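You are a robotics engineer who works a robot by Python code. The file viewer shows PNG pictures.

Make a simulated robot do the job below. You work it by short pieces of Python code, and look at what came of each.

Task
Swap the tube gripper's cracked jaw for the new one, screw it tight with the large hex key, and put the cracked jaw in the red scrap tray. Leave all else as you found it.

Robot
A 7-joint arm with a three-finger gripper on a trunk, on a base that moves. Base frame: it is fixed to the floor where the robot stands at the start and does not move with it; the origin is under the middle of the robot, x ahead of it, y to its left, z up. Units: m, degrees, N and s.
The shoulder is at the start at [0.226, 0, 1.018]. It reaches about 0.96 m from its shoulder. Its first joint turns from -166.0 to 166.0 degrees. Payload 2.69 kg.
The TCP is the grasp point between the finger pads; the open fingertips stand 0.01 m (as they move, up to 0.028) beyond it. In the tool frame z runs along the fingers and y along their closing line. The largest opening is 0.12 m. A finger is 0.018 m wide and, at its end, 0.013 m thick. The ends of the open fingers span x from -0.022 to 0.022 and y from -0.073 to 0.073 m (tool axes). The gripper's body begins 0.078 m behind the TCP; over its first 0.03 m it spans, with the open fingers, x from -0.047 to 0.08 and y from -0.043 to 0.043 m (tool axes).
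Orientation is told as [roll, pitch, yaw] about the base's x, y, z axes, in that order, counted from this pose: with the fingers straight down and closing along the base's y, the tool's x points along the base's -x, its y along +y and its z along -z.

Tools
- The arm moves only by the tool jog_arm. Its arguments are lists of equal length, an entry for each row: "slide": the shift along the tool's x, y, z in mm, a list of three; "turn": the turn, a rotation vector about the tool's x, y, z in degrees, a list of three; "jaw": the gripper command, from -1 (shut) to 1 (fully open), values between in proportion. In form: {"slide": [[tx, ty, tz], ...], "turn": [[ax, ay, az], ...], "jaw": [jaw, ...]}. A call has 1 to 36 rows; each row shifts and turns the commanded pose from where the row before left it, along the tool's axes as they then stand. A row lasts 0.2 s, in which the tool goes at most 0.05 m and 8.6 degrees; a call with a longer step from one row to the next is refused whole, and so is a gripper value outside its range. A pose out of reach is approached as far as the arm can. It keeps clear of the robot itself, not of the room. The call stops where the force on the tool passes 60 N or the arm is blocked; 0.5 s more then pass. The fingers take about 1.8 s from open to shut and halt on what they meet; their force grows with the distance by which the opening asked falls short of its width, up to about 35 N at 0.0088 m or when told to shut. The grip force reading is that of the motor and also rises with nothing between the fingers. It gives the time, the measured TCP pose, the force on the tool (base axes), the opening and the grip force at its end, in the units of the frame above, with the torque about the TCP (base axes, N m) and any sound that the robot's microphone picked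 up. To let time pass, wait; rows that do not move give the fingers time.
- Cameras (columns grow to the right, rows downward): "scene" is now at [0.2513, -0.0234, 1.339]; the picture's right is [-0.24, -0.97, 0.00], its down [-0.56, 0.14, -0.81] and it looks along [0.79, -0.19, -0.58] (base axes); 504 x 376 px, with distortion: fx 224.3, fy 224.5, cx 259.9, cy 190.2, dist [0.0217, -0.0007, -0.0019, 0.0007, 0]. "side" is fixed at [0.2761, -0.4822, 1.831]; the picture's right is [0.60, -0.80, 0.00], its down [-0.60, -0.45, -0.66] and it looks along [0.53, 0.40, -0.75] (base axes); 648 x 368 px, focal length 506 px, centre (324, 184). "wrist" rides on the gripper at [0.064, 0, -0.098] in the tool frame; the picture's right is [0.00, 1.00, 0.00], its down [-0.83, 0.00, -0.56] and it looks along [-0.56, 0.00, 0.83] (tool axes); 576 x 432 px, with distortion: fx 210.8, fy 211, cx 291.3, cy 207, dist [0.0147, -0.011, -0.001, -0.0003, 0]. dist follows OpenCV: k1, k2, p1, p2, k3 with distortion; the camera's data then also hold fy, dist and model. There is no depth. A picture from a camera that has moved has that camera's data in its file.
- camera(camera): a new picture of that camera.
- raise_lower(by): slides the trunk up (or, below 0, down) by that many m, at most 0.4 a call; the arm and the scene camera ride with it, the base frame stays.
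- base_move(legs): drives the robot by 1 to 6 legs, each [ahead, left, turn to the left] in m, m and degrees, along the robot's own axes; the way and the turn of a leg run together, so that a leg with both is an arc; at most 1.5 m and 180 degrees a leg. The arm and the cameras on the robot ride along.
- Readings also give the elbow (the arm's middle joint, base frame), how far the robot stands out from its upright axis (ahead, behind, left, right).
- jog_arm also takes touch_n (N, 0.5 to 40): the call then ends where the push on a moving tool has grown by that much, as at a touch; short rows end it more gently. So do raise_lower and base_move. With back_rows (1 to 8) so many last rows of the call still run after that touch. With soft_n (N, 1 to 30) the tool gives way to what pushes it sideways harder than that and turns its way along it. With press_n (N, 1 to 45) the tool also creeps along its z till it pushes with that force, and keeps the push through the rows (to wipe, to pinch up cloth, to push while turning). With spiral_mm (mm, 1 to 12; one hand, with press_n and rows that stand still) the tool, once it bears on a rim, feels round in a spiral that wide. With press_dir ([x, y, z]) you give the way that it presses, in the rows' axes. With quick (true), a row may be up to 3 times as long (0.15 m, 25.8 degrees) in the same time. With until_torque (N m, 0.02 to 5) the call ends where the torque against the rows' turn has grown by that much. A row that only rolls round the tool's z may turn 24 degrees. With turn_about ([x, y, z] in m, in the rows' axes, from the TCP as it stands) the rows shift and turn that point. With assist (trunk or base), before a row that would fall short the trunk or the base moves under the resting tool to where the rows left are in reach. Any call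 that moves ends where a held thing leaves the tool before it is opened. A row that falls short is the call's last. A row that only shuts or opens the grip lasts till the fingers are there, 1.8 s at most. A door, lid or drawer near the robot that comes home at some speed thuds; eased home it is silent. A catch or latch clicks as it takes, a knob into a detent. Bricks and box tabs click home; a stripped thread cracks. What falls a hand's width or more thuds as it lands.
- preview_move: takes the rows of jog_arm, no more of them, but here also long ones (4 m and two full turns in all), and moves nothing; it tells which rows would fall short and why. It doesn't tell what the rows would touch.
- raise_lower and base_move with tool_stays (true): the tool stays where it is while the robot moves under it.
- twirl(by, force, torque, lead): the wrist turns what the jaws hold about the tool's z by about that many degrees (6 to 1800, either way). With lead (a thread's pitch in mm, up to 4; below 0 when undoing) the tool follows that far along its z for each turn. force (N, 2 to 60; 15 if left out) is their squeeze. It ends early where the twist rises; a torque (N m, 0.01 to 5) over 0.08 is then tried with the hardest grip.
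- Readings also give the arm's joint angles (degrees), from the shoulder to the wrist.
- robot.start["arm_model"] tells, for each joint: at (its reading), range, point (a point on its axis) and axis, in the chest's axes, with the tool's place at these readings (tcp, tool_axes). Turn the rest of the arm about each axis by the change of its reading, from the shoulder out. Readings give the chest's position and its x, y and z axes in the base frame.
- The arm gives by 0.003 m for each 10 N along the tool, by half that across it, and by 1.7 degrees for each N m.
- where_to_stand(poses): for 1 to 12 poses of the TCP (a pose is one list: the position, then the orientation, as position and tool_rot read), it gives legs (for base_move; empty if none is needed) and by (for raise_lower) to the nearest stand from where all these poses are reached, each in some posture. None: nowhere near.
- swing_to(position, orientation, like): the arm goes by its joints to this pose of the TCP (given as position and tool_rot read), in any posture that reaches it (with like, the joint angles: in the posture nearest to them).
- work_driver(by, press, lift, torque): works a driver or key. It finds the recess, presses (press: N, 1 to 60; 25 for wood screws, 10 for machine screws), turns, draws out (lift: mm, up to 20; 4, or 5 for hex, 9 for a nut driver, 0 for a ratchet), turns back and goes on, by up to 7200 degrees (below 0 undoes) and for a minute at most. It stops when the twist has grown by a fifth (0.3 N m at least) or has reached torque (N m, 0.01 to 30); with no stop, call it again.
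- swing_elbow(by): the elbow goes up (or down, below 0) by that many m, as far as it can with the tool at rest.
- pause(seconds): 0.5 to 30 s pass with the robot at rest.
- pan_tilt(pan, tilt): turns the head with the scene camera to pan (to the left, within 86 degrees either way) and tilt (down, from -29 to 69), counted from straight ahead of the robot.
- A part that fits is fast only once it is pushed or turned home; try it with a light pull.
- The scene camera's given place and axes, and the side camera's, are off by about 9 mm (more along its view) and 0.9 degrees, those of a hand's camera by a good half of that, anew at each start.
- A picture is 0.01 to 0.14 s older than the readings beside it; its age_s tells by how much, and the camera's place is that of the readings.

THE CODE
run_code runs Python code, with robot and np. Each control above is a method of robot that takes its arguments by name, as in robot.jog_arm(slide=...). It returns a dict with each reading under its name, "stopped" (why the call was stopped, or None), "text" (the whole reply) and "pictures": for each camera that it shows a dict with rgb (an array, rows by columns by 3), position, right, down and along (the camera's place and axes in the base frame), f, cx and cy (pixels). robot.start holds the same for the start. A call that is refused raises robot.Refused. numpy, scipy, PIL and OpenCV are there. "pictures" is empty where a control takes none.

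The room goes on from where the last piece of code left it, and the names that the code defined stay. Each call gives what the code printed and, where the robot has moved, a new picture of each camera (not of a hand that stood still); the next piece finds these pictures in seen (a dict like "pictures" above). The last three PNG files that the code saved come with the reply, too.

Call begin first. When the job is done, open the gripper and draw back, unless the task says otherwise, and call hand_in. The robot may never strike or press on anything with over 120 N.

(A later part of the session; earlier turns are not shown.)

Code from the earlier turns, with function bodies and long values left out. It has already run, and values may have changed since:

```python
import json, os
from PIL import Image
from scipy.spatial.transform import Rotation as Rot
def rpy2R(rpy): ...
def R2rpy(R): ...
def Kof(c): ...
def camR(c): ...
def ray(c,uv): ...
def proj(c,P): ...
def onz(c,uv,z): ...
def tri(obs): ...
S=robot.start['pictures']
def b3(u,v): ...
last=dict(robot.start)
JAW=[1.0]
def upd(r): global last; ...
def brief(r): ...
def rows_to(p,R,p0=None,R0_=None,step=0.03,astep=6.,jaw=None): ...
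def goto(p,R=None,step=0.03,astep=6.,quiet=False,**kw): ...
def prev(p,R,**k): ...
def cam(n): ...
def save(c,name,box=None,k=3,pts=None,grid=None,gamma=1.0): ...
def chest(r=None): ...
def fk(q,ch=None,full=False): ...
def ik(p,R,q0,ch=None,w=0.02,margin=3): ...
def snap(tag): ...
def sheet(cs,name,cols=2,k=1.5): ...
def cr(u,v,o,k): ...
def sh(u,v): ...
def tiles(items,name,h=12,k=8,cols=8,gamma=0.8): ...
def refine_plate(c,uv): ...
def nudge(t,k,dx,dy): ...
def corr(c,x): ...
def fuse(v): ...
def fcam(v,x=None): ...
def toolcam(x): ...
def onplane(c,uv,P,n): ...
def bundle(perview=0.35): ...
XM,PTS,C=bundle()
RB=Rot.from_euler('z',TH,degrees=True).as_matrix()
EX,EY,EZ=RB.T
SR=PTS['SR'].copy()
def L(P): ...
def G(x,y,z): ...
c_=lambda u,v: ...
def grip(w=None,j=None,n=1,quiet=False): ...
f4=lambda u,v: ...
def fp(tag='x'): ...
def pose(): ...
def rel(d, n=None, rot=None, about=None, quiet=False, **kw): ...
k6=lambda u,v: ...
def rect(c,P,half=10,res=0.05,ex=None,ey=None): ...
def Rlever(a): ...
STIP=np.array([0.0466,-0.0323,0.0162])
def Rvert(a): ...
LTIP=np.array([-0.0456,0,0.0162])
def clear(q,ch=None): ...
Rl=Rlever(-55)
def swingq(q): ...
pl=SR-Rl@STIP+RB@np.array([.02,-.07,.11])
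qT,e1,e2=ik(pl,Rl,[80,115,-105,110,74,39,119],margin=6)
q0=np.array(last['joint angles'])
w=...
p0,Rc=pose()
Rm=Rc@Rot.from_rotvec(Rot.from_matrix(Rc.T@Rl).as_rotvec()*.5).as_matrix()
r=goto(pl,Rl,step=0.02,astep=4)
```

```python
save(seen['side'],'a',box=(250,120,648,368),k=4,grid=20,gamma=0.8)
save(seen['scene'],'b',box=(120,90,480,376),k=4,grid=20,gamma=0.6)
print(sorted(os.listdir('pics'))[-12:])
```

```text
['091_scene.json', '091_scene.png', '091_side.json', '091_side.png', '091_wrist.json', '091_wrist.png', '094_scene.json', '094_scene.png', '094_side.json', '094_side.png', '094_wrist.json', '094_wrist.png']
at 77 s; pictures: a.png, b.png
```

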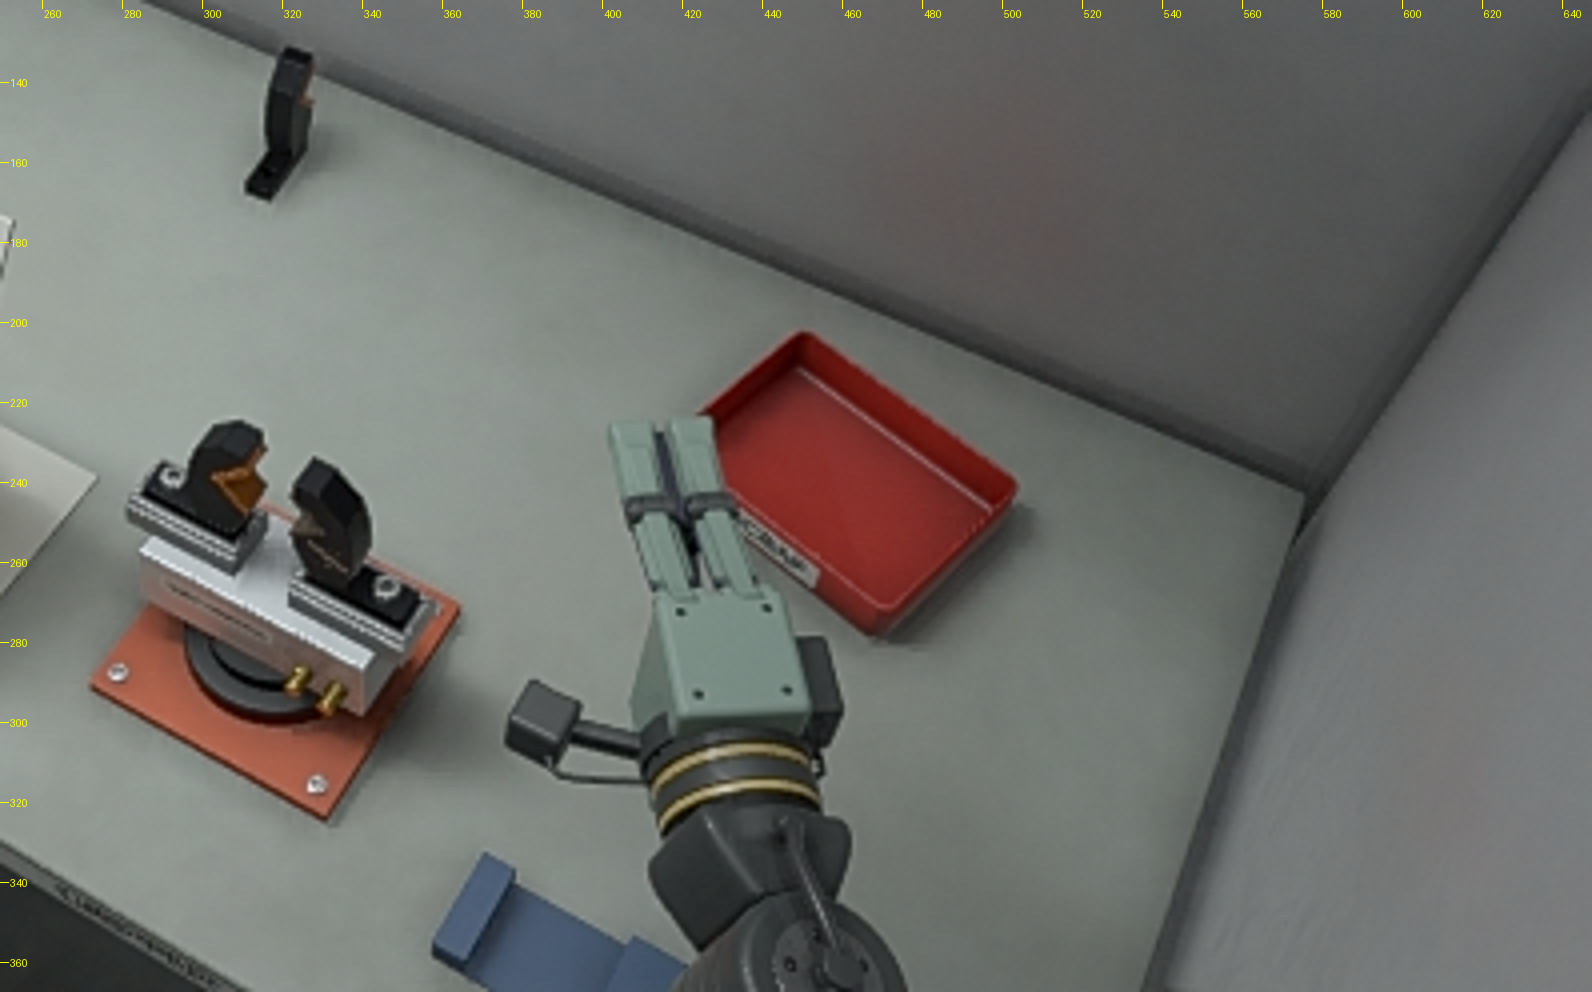

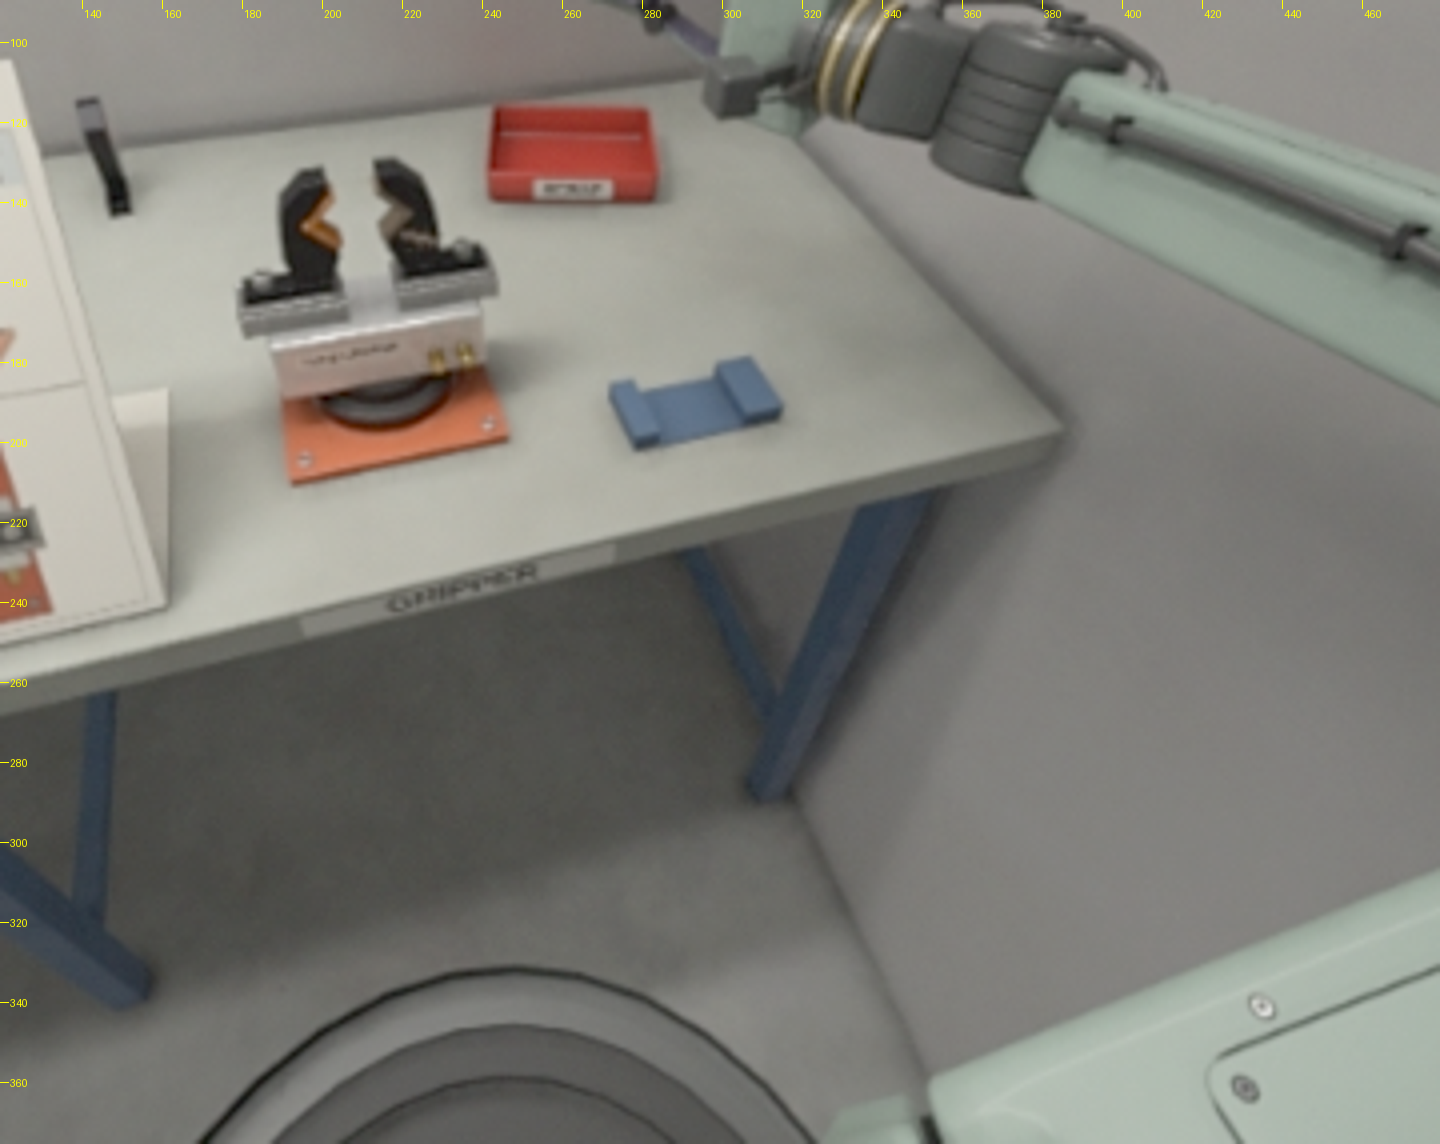

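```python
grip(j=1,n=2,quiet=True)
Rd=rpy2R([0,0,-60])
prev([0.80,-0.27,1.09],Rd)
r=goto([0.80,-0.27,1.09],Rd,step=0.02,astep=5);print(r['elbow'])
c=fp();save(c,'a',box=(0,0,576,330),k=3,grid=20,gamma=0.7)
```

```text
would fall short: row 1, 2, 3, 4, 5, 6, 7, 8, 9, 10, 11 (row 1: the arm would meet the robot's body; short by 0.004 m and 8.0 degrees; another posture of the arm reaches the last pose; with assist the robot looks for a place from which the rows are in reach)
t 79.1 pos [0.785, -0.3037, 1.1109] rot [89.5, 0.1, -49.0] F [0.9, 0.2, 0.2] T [-0.02, 0.02, 0.04] w 0.1194 g 0.1 q [92.1, 113.1, -93.9, 104.1, 35.0, 32.6, 164.1] stopped None
   | out of reach, approached as far as the arm can: row 1 (row 1: the arm would meet the robot's body; short by 0.002 m and 4.0 degrees)
   | joints allow a turn about the tool's z of: [0.0, -360.0]
[0.2493, -0.483, 1.1555]
at 79 s; pictures: scene, wrist, side, a.png
```

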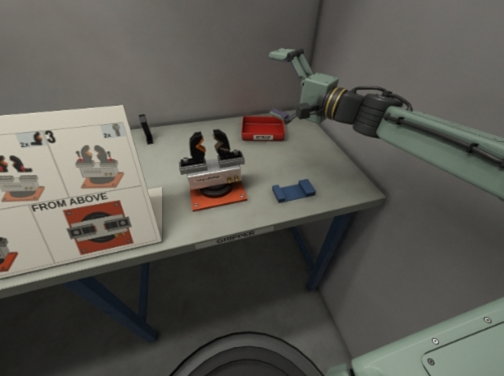

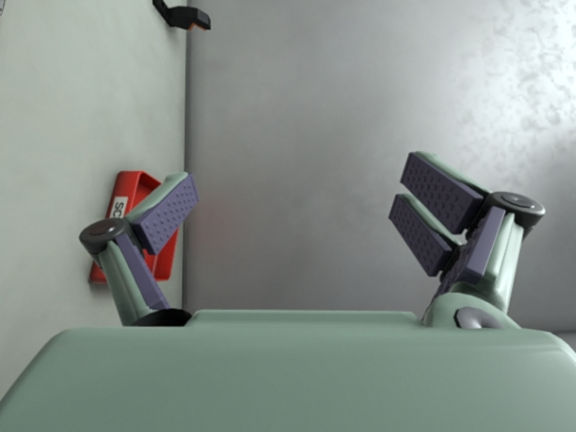

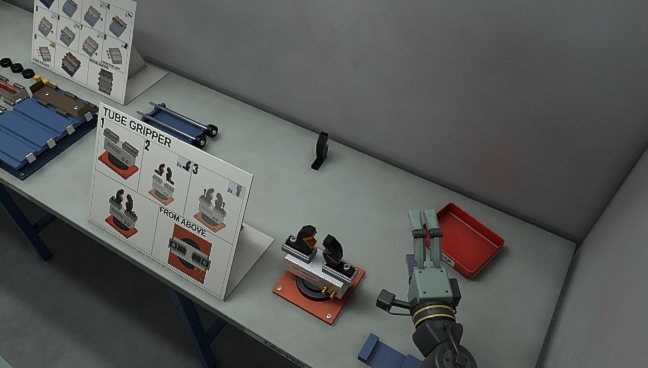

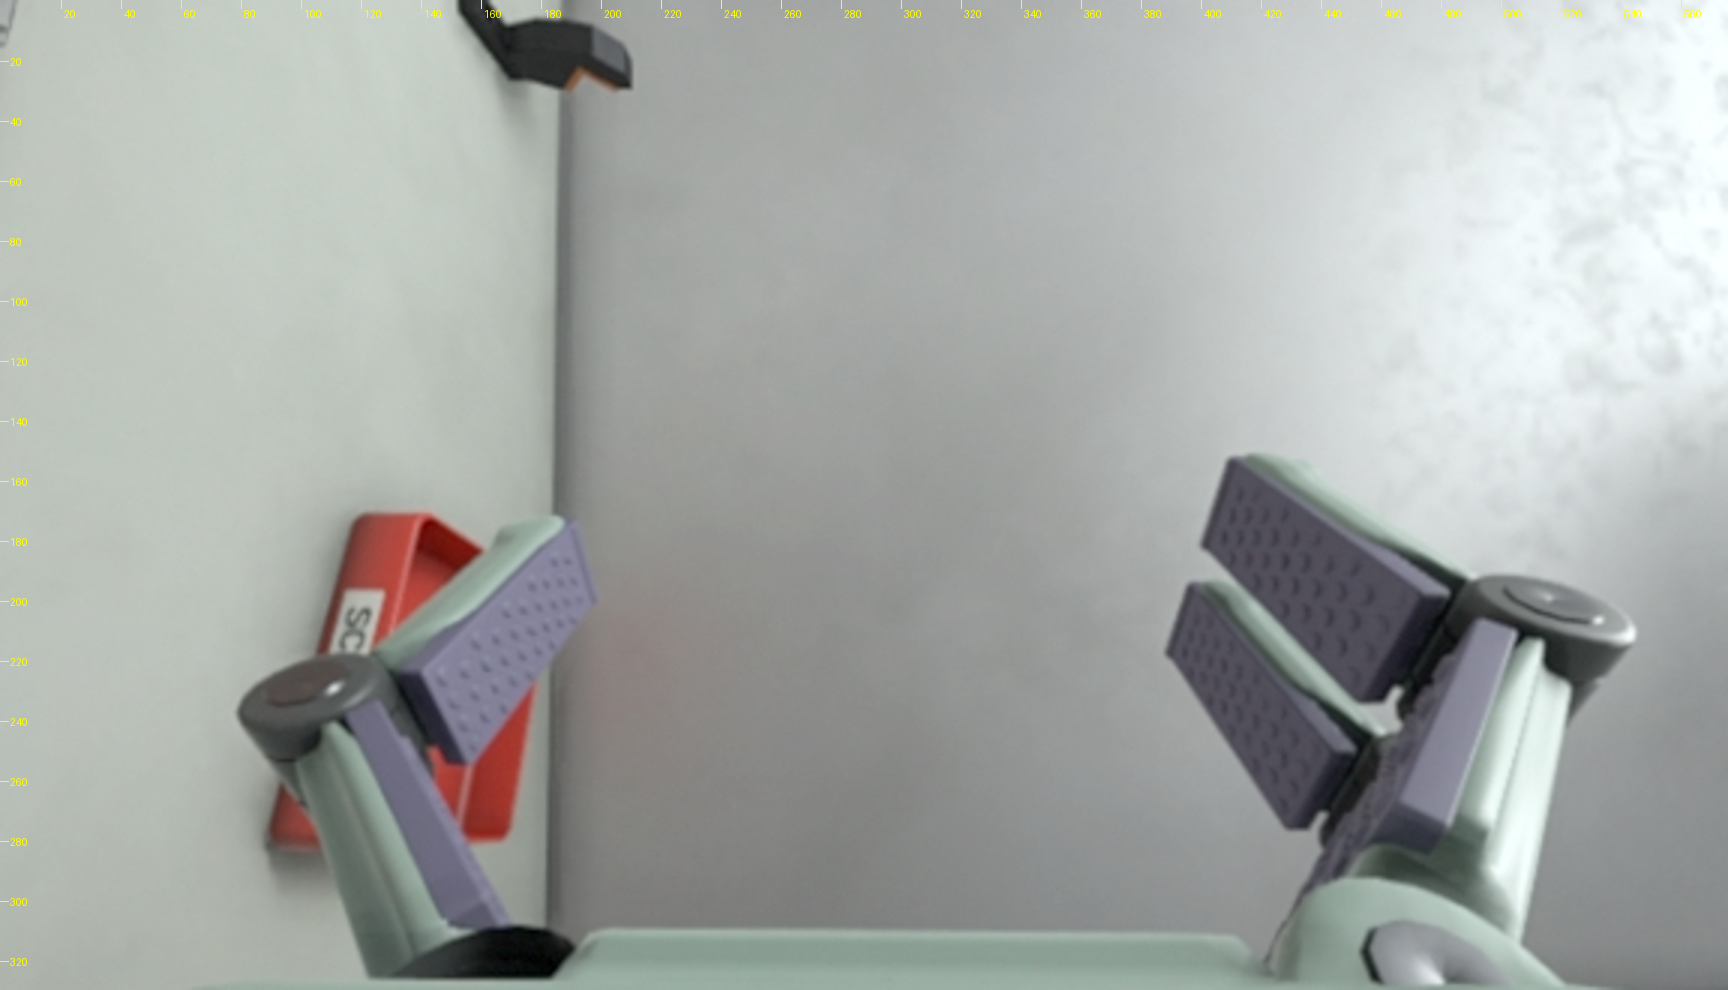

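```python
def roll(deg,step=12,**kw):
    n=int(np.ceil(abs(deg)/step))
    r=upd(robot.jog_arm(slide=[[0,0,0]]*n,turn=[[0,0,deg/n]]*n,jaw=[JAW[0]]*n,**kw));return r
brief(roll(-250))
Rd=rpy2R([0,0,-160])
pr=prev([0.82,-0.27,1.08],Rd)
if 'every row' in pr['text']:
    r=goto([0.82,-0.27,1.08],Rd,step=0.02,astep=5);print(r['elbow'])
c=fp();save(c,'a',box=(0,0,576,330),k=3,grid=20,gamma=0.7)
```

```text
t 83.7 pos [0.7851, -0.3039, 1.1106] rot [-88.7, 70.2, 132.1] F [-0.1, 1.3, -0.3] T [-0.02, 0.04, 0.03] w 0.1194 g 0.0 q [82.9, 72.3, -59.9, 104.2, -57.9, 42.2, -16.1] stopped None
   | joints allow a turn about the tool's z of: [250.0, -160.0]
every row is in reach
t 87.7 pos [0.82, -0.2696, 1.0798] rot [-0.1, 0.1, -159.6] F [0.6, 0.2, 0.1] T [-0.01, -0.06, 0.02] w 0.1194 g 0.1 q [41.2, 117.1, -85.3, 53.4, -69.9, 109.2, -3.6] stopped None
   | joints allow a turn about the tool's z of: [170.0, -170.0]
[0.4874, -0.3357, 1.185]
at 88 s; pictures: scene, wrist, side, a.png
```

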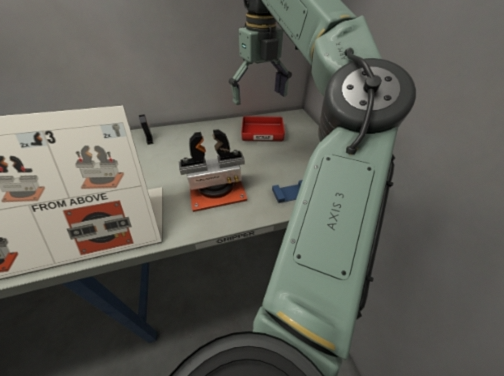

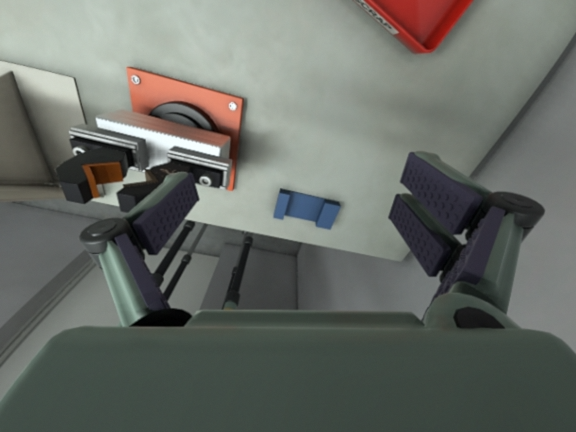

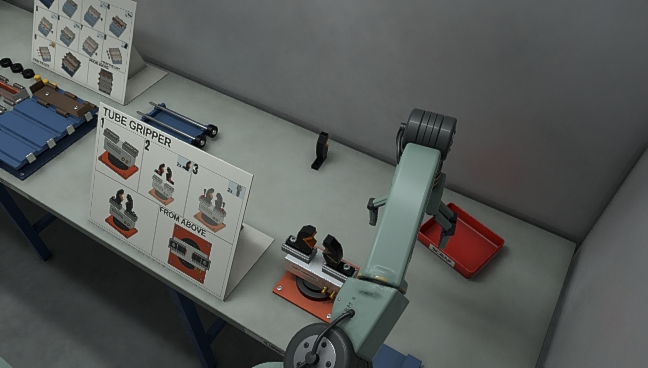

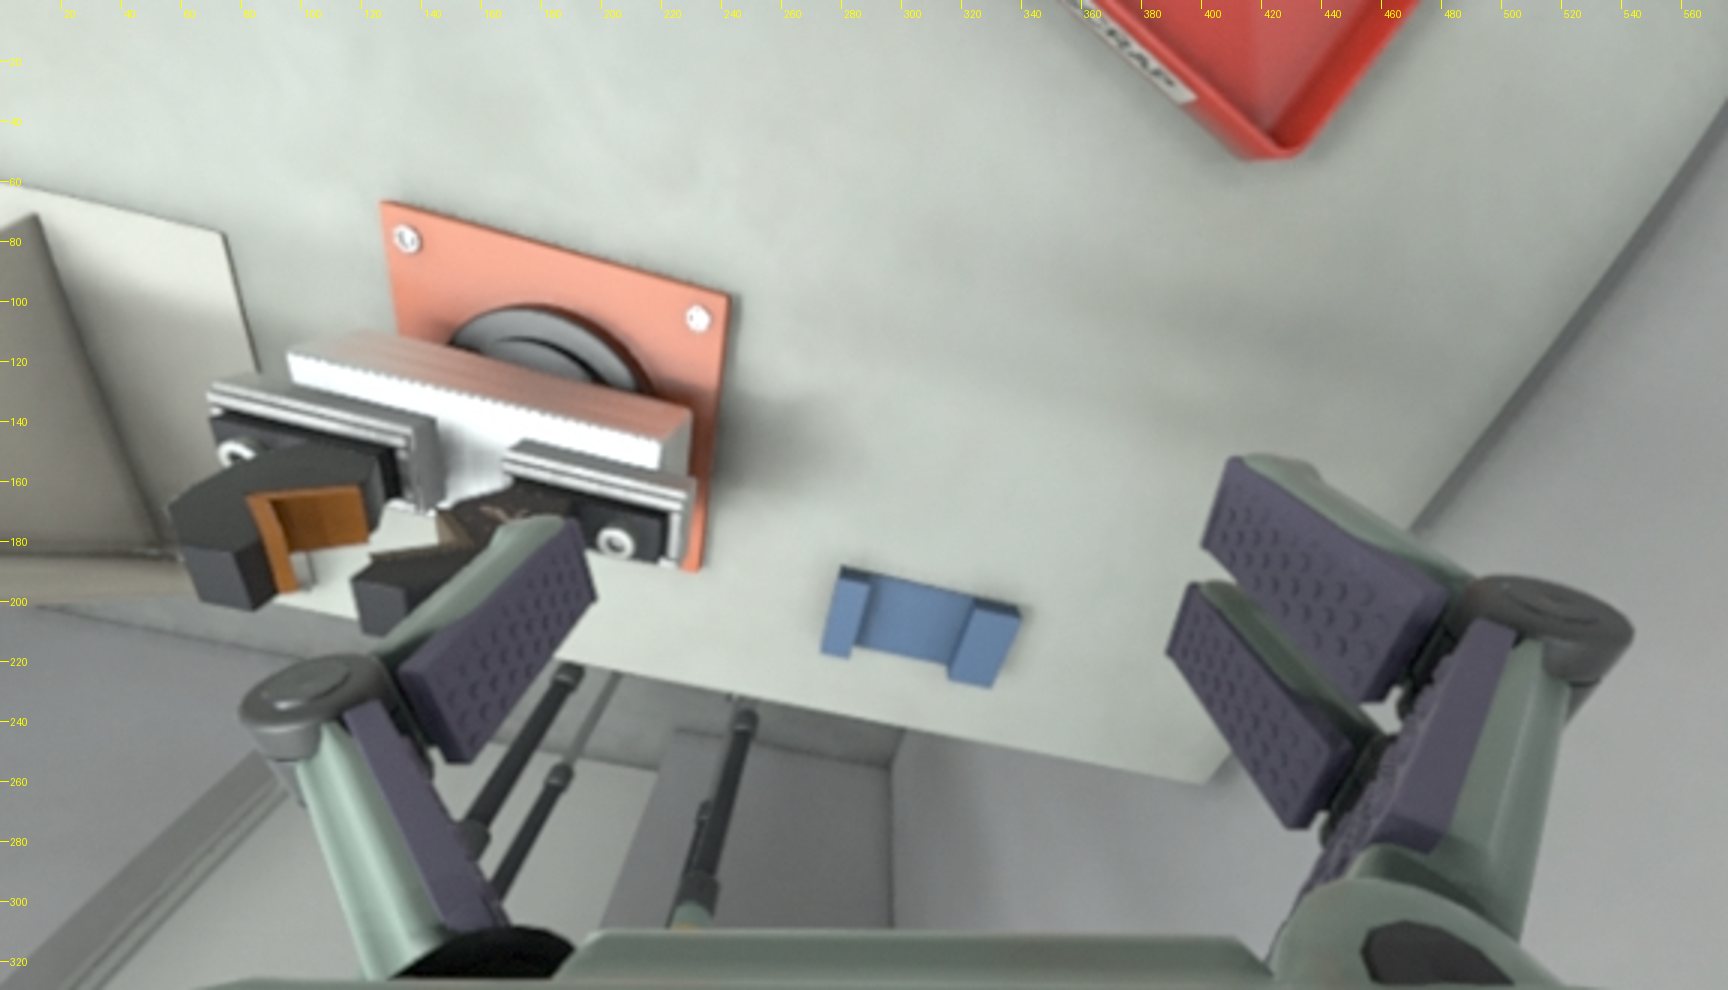

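```python
a=S['side']['rgb'].astype(float);b=np.array(Image.open('pics/094_side.png').convert('RGB')).astype(float)
b*=a.mean()/b.mean()
d=np.abs(a-b).max(2);Image.fromarray(np.clip(d*4,0,255).astype(np.uint8)).resize((1944,1104),Image.BICUBIC).save('a.png')
ims=[]
for pan,tilt in [(40,35),(30,69),(-40,69),(80,60)]:
    upd(robot.pan_tilt(pan=pan,tilt=tilt));c=cam('scene');ims.append(c)
SC1=ims
im=Image.new('RGB',(2016,1504))
for i,c in enumerate(ims):
    save(c,'t',k=2,gamma=0.6);im.paste(Image.open('t.png'),((i%2)*1008,(i//2)*752))
im.save('b.png');os.remove('t.png')
```

```text
at 95 s; pictures: scene, wrist, side, a.png
```

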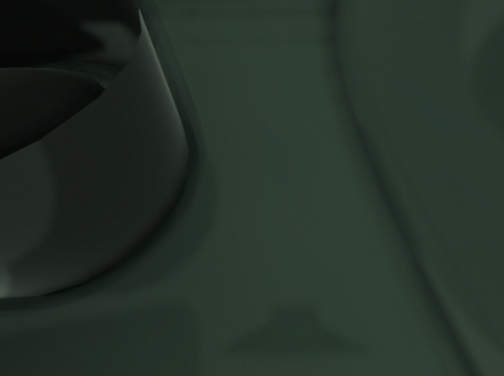

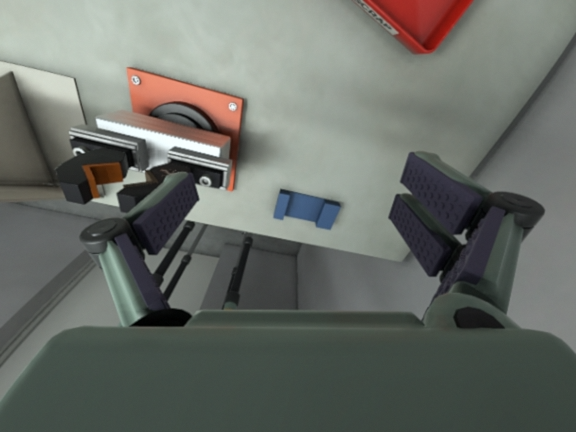

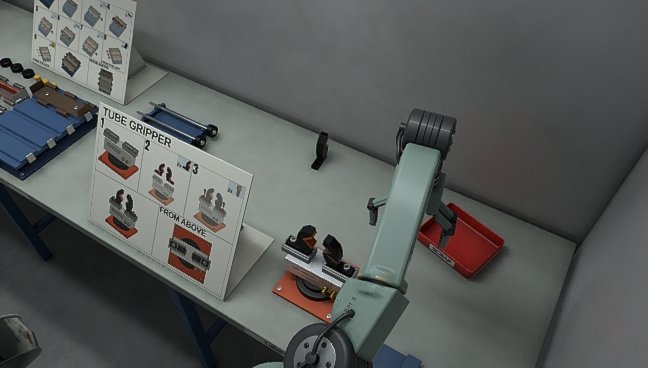

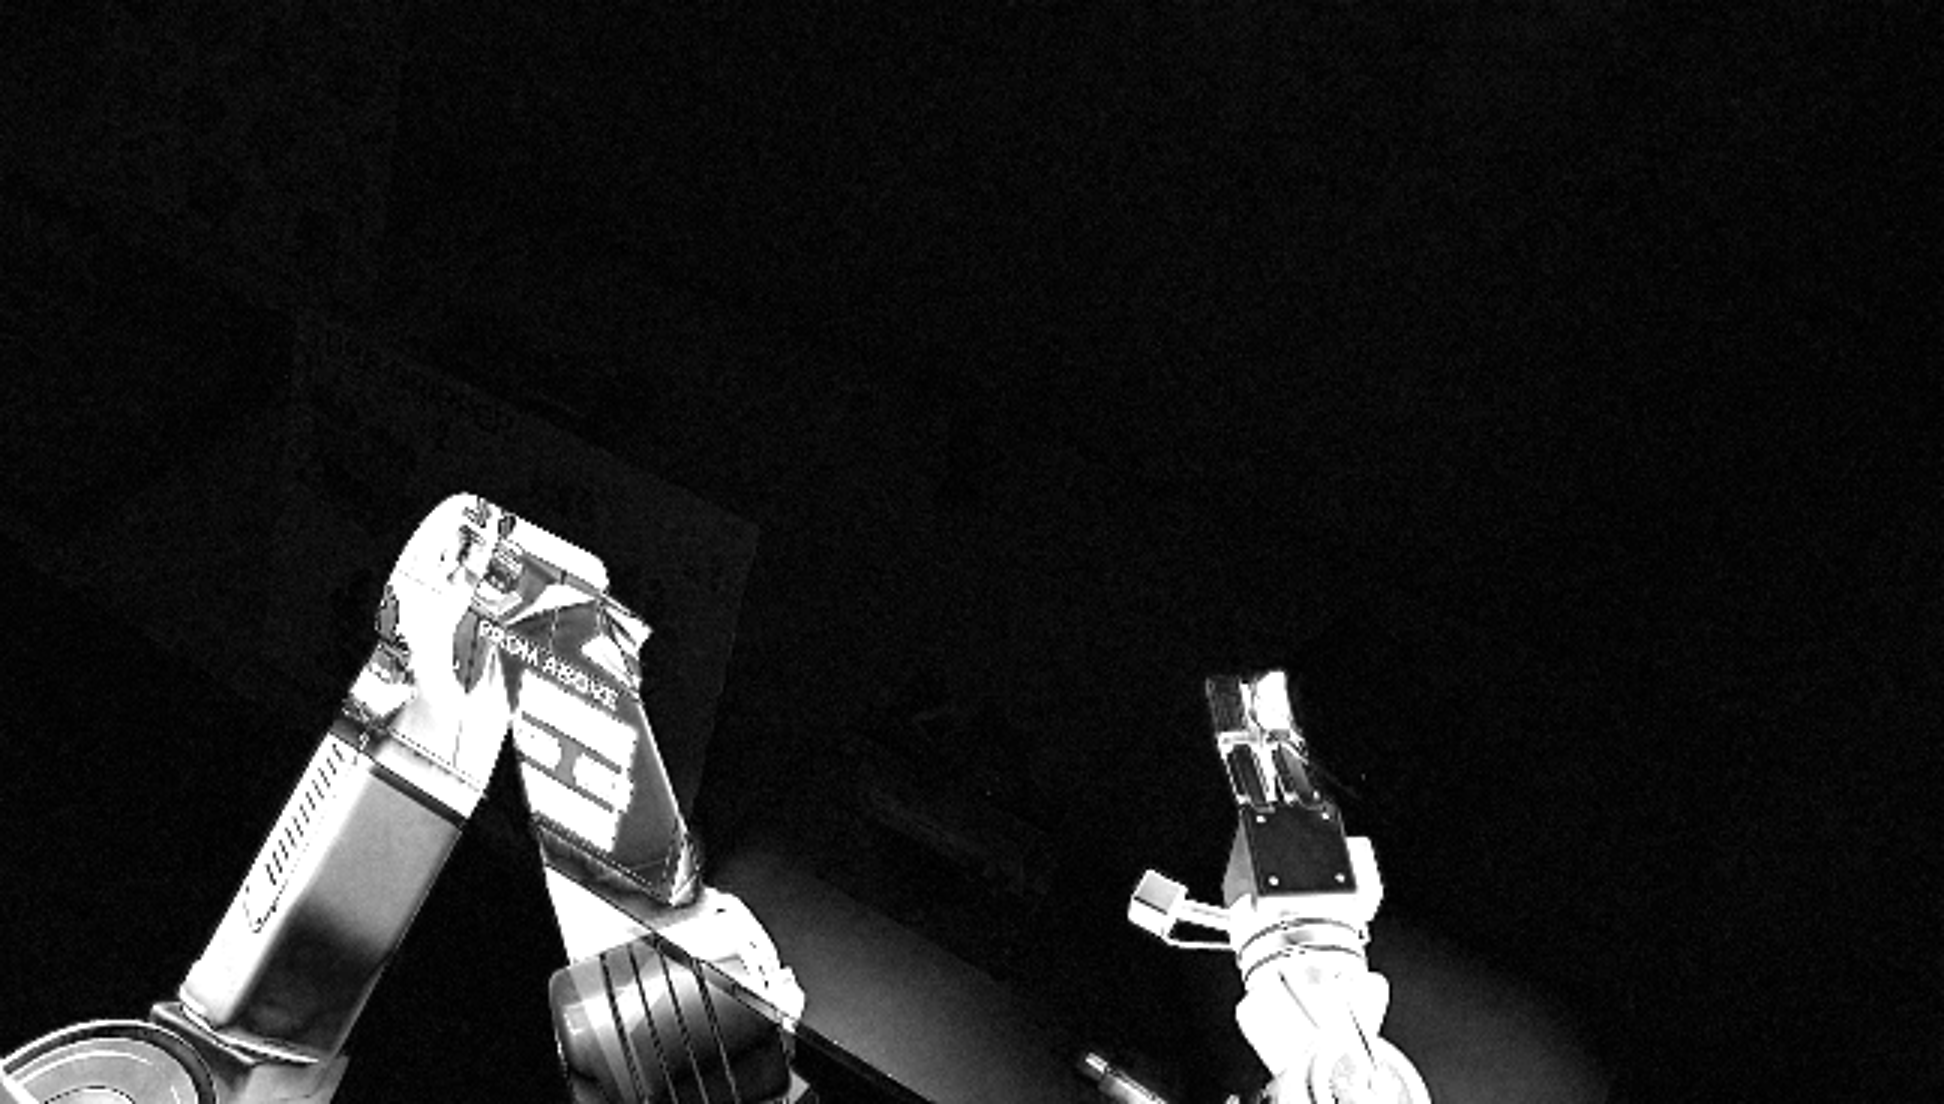

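View /workdir/runs/start0/b.png

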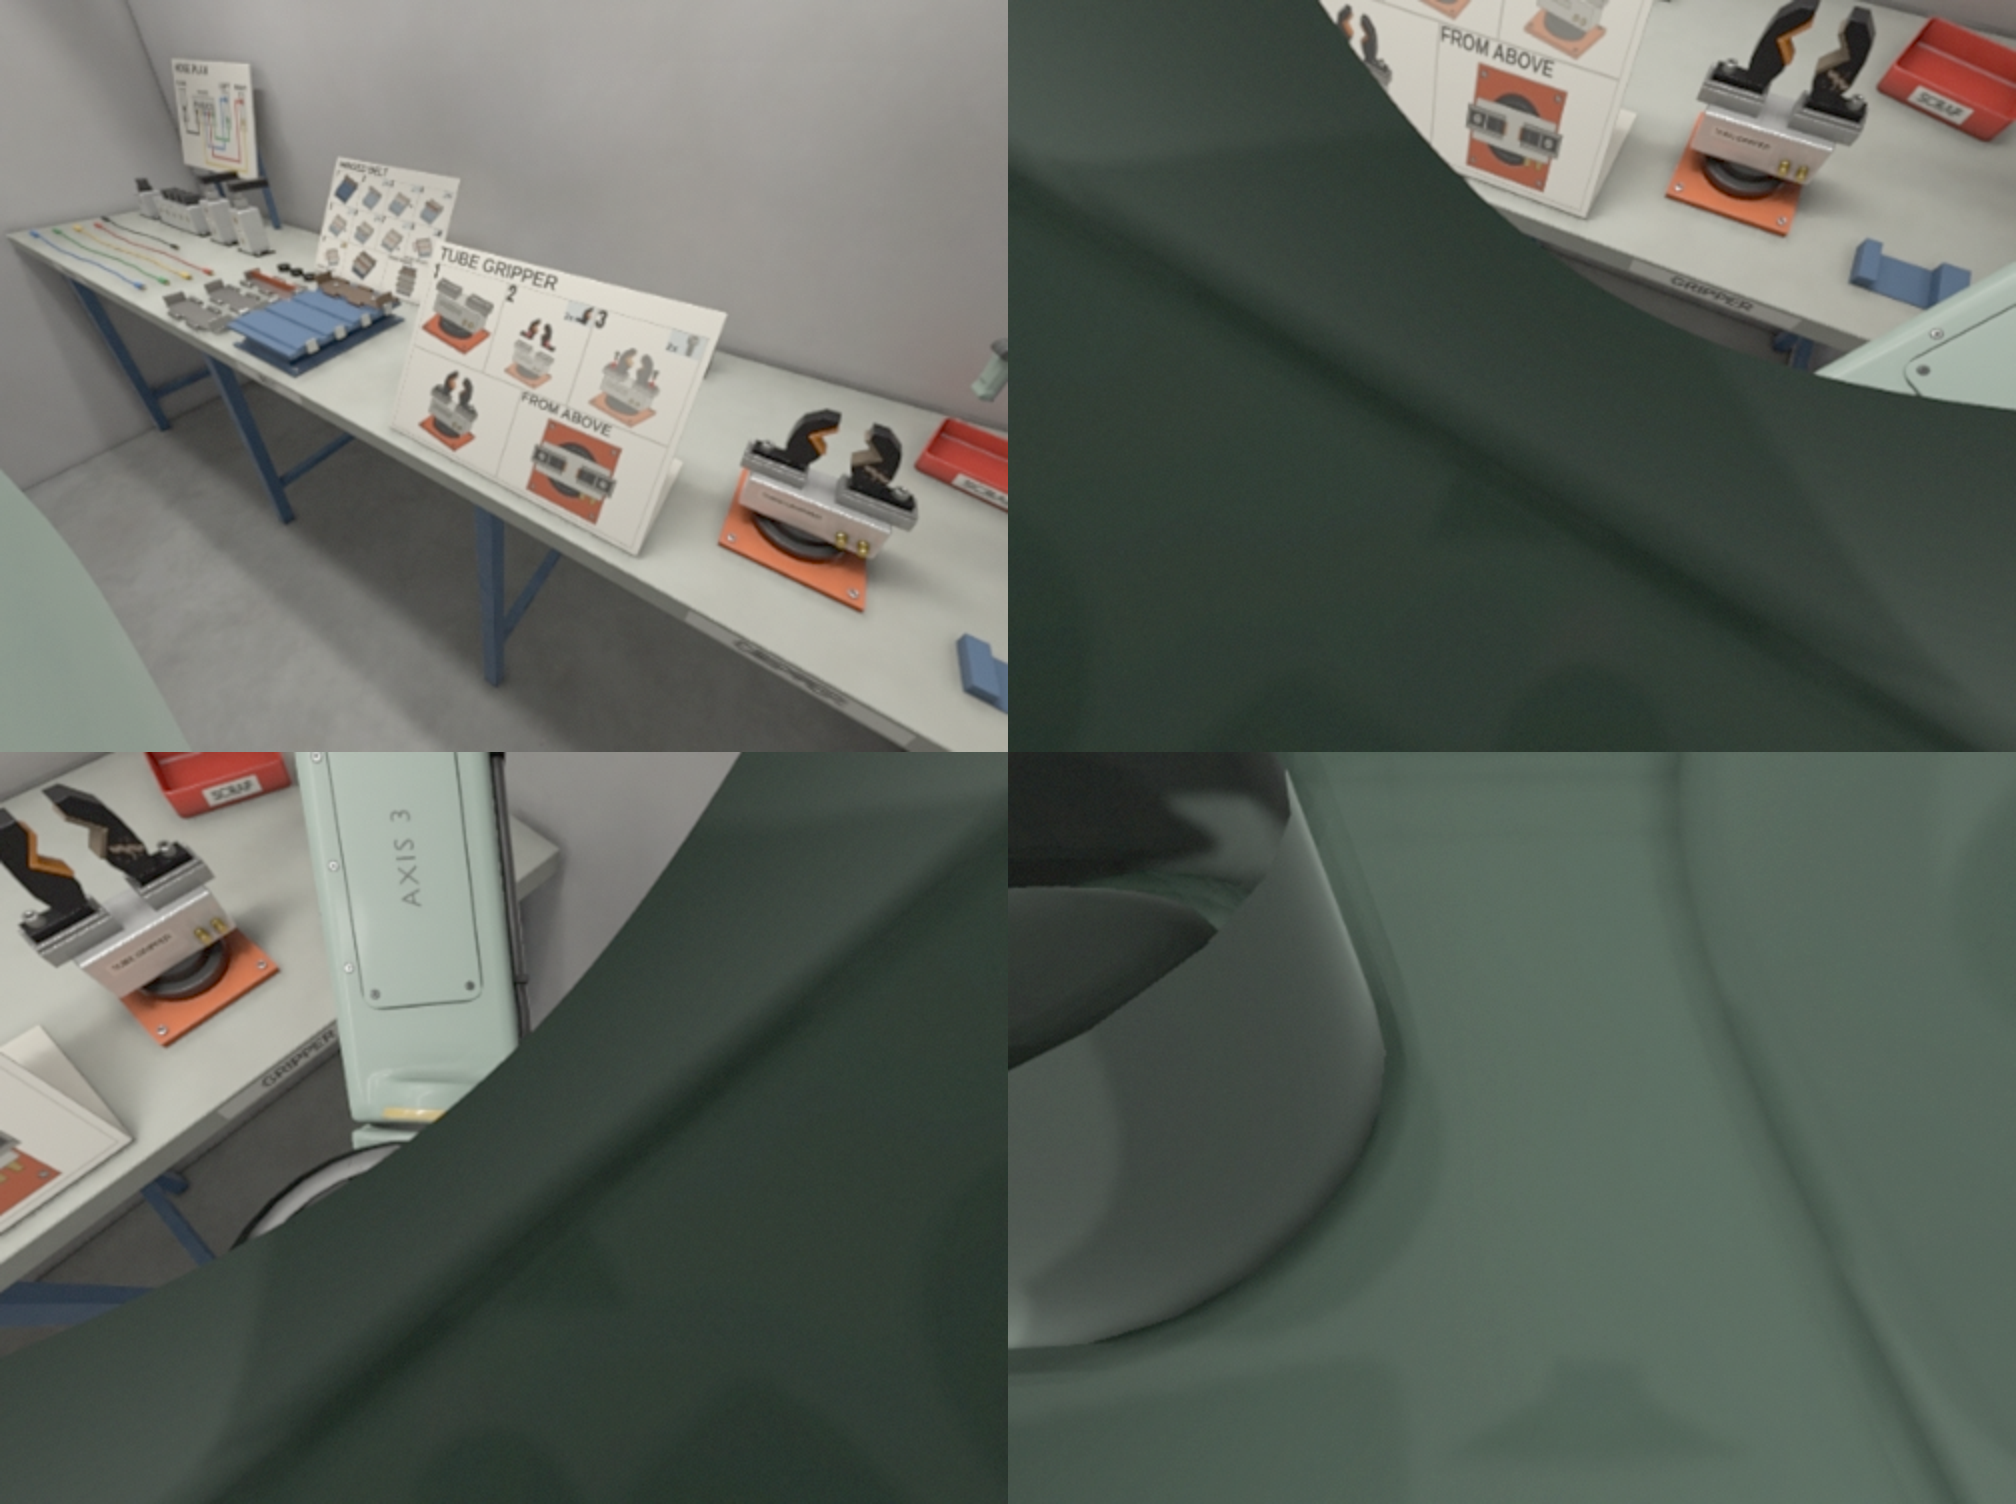

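```python
upd(robot.pan_tilt(pan=-5,tilt=42))
brief(roll(120)); c1=fp();save(c1,'a',box=(0,0,576,330),k=3,grid=20,gamma=0.7)
brief(roll(-255)); c2=fp();save(c2,'b',box=(0,0,576,330),k=3,grid=20,gamma=0.7)
```

```text
t 99.4 pos [0.8204, -0.2687, 1.0792] rot [0.2, -0.1, 80.3] F [0.4, 0.5, -0.4] T [0.02, 0.0, -0.01] w 0.1194 g 0.1 q [41.3, 121.8, -94.5, 53.5, -61.1, 105.0, 114.6] stopped None
   | joints allow a turn about the tool's z of: [50.0, -290.0]
t 104.3 pos [0.8214, -0.2699, 1.0805] rot [-0.1, 0.2, -24.6] F [-0.5, -0.4, 0.7] T [0.03, 0.03, -0.01] w 0.1194 g 0.0 q [40.1, 112.4, -76.2, 53.0, -79.0, 114.1, -137.5] stopped None
   | joints allow a turn about the tool's z of: [310.0, -30.0]
at 104 s; pictures: scene, wrist, side, a.png, b.png
```

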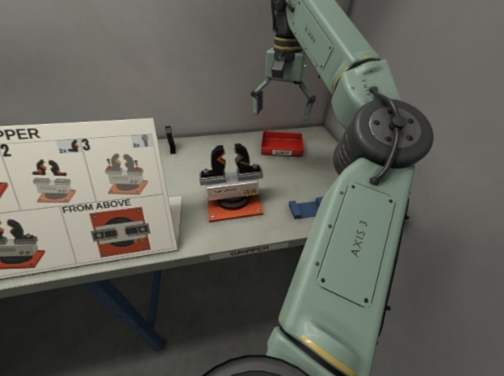

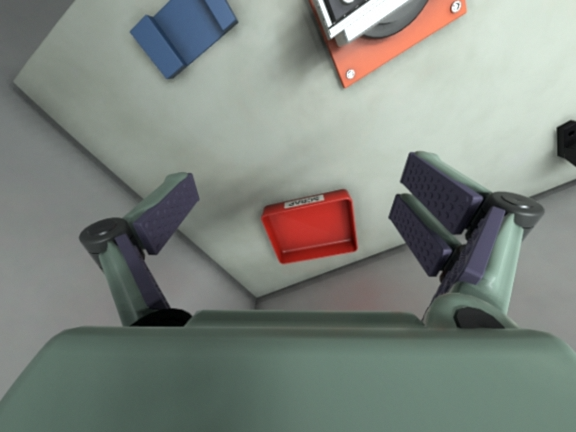

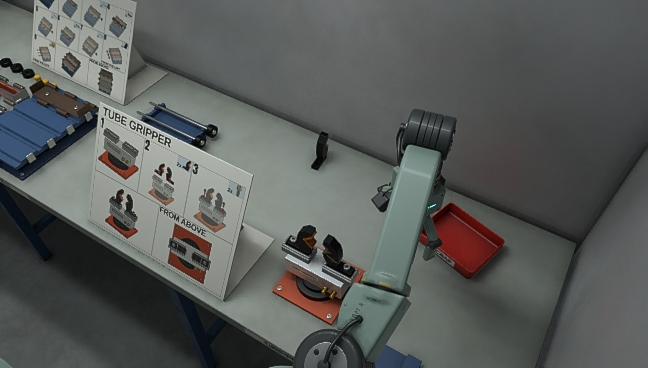

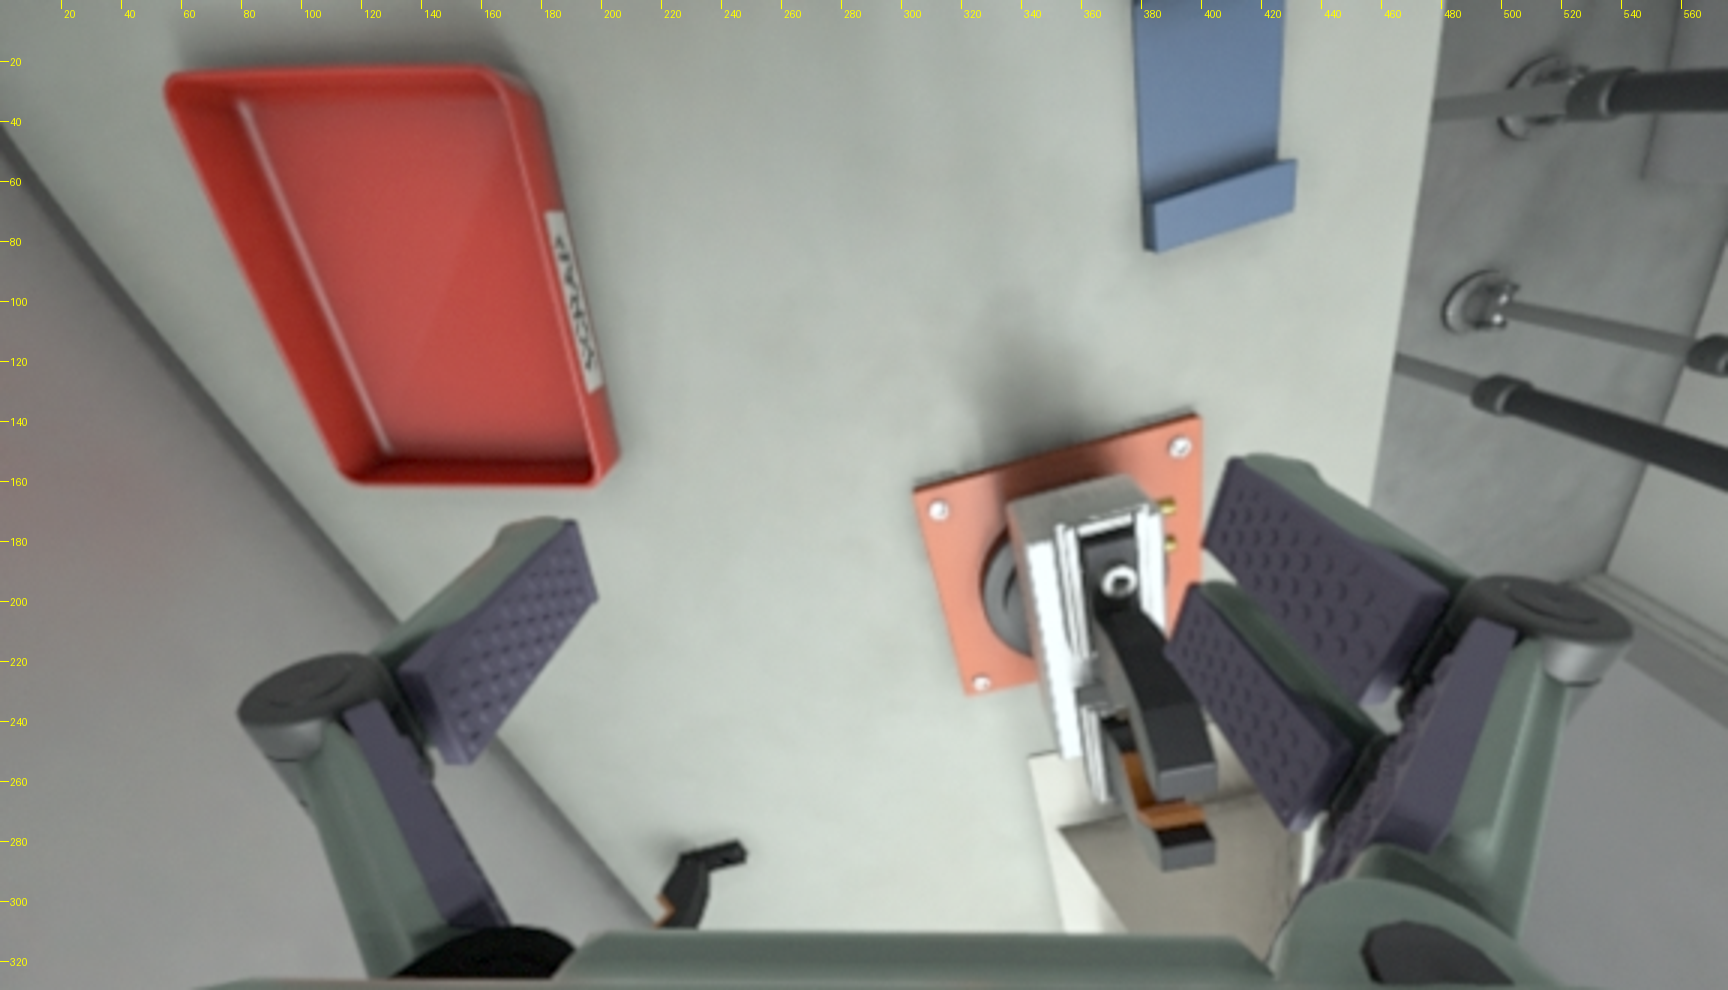

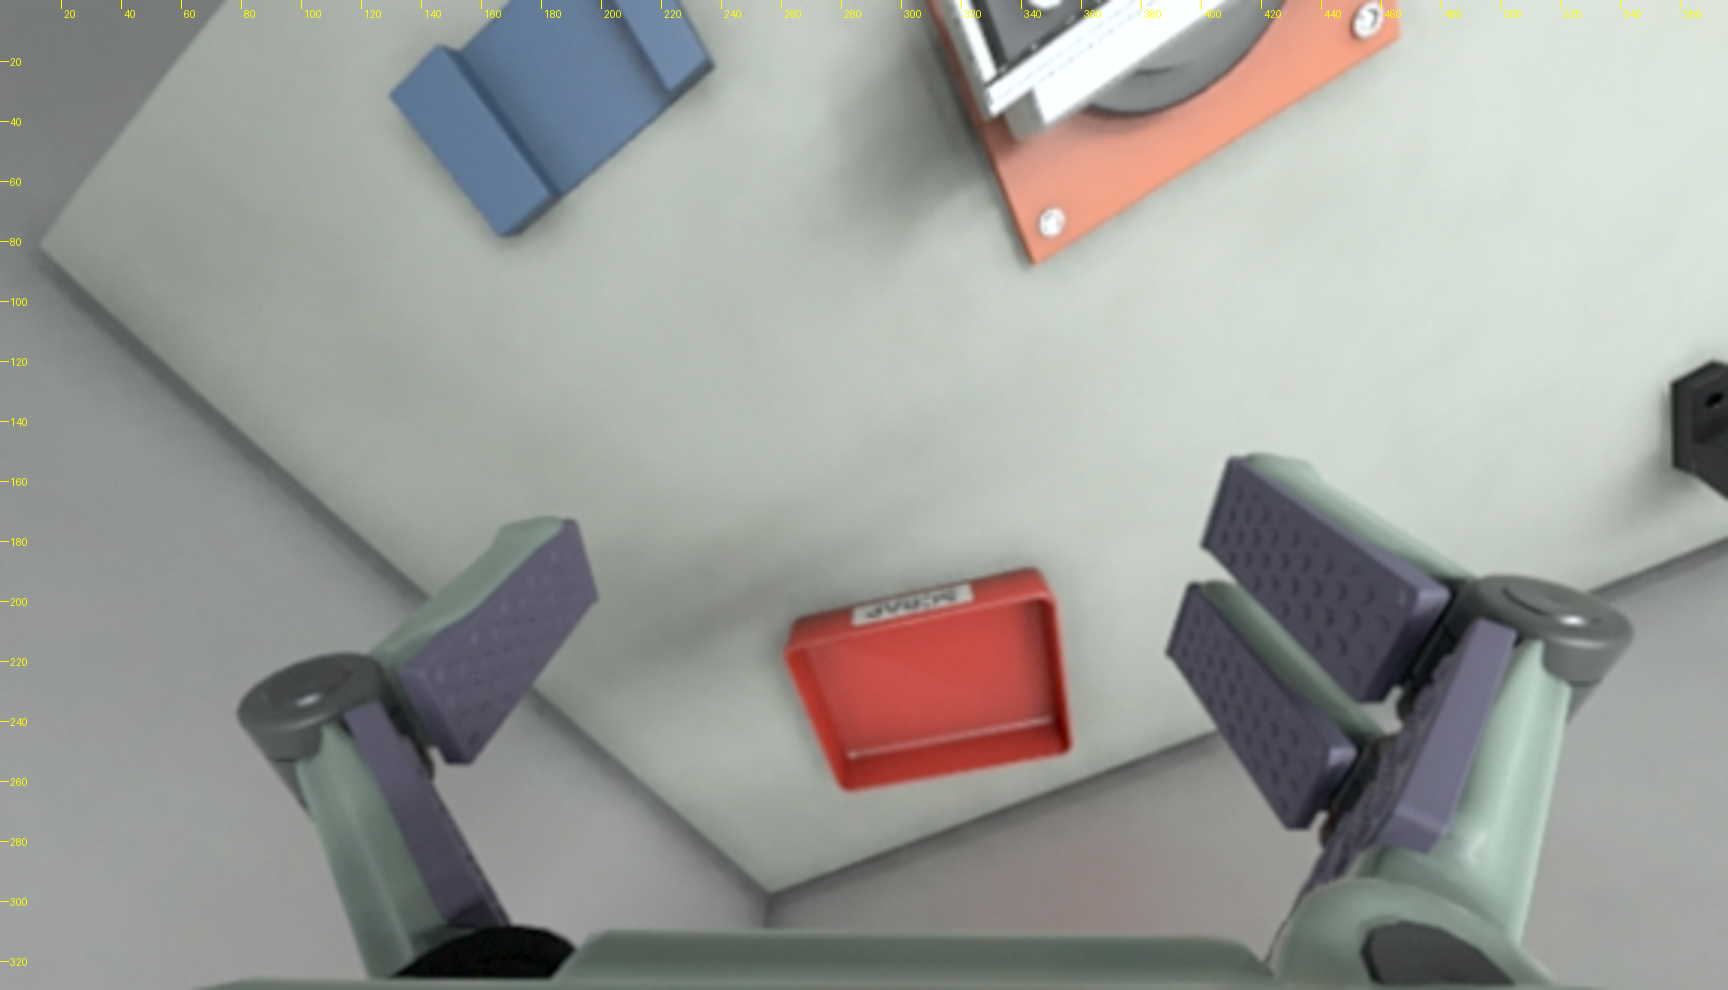

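```python
brief(roll(240))
Rt=Rot.from_rotvec(EX*30,degrees=True).as_matrix()@rpy2R([0,0,100])
pr=prev([0.88,-0.10,1.10],Rt)
if 'every row' in pr['text']:
    r=goto([0.88,-0.10,1.10],Rt,step=0.02,astep=5);print(r['elbow'])
c=fp();save(c,'a',box=(0,0,576,330),k=3,grid=20,gamma=0.7)
```

```text
t 108.7 pos [0.8196, -0.269, 1.0806] rot [-0.3, -0.4, 95.1] F [-0.1, 0.5, 0.0] T [-0.02, 0.0, -0.01] w 0.1194 g 0.0 q [41.8, 120.7, -92.1, 53.9, -62.9, 105.7, 100.4] stopped None
   | joints allow a turn about the tool's z of: [70.0, -270.0]
would fall short: row 4 (row 4: the arm is stretched; short by 0.017 m and 3.0 degrees; no clear posture reaches the last pose from here; it does with the base 0.1 m ahead and 0.0 to the left; it does with the tool turned by [2.0, -13.0, -7.0] degrees about the base axes; with assist the robot looks for a place from which the rows are in reach)
at 109 s; pictures: scene, wrist, side, a.png
```

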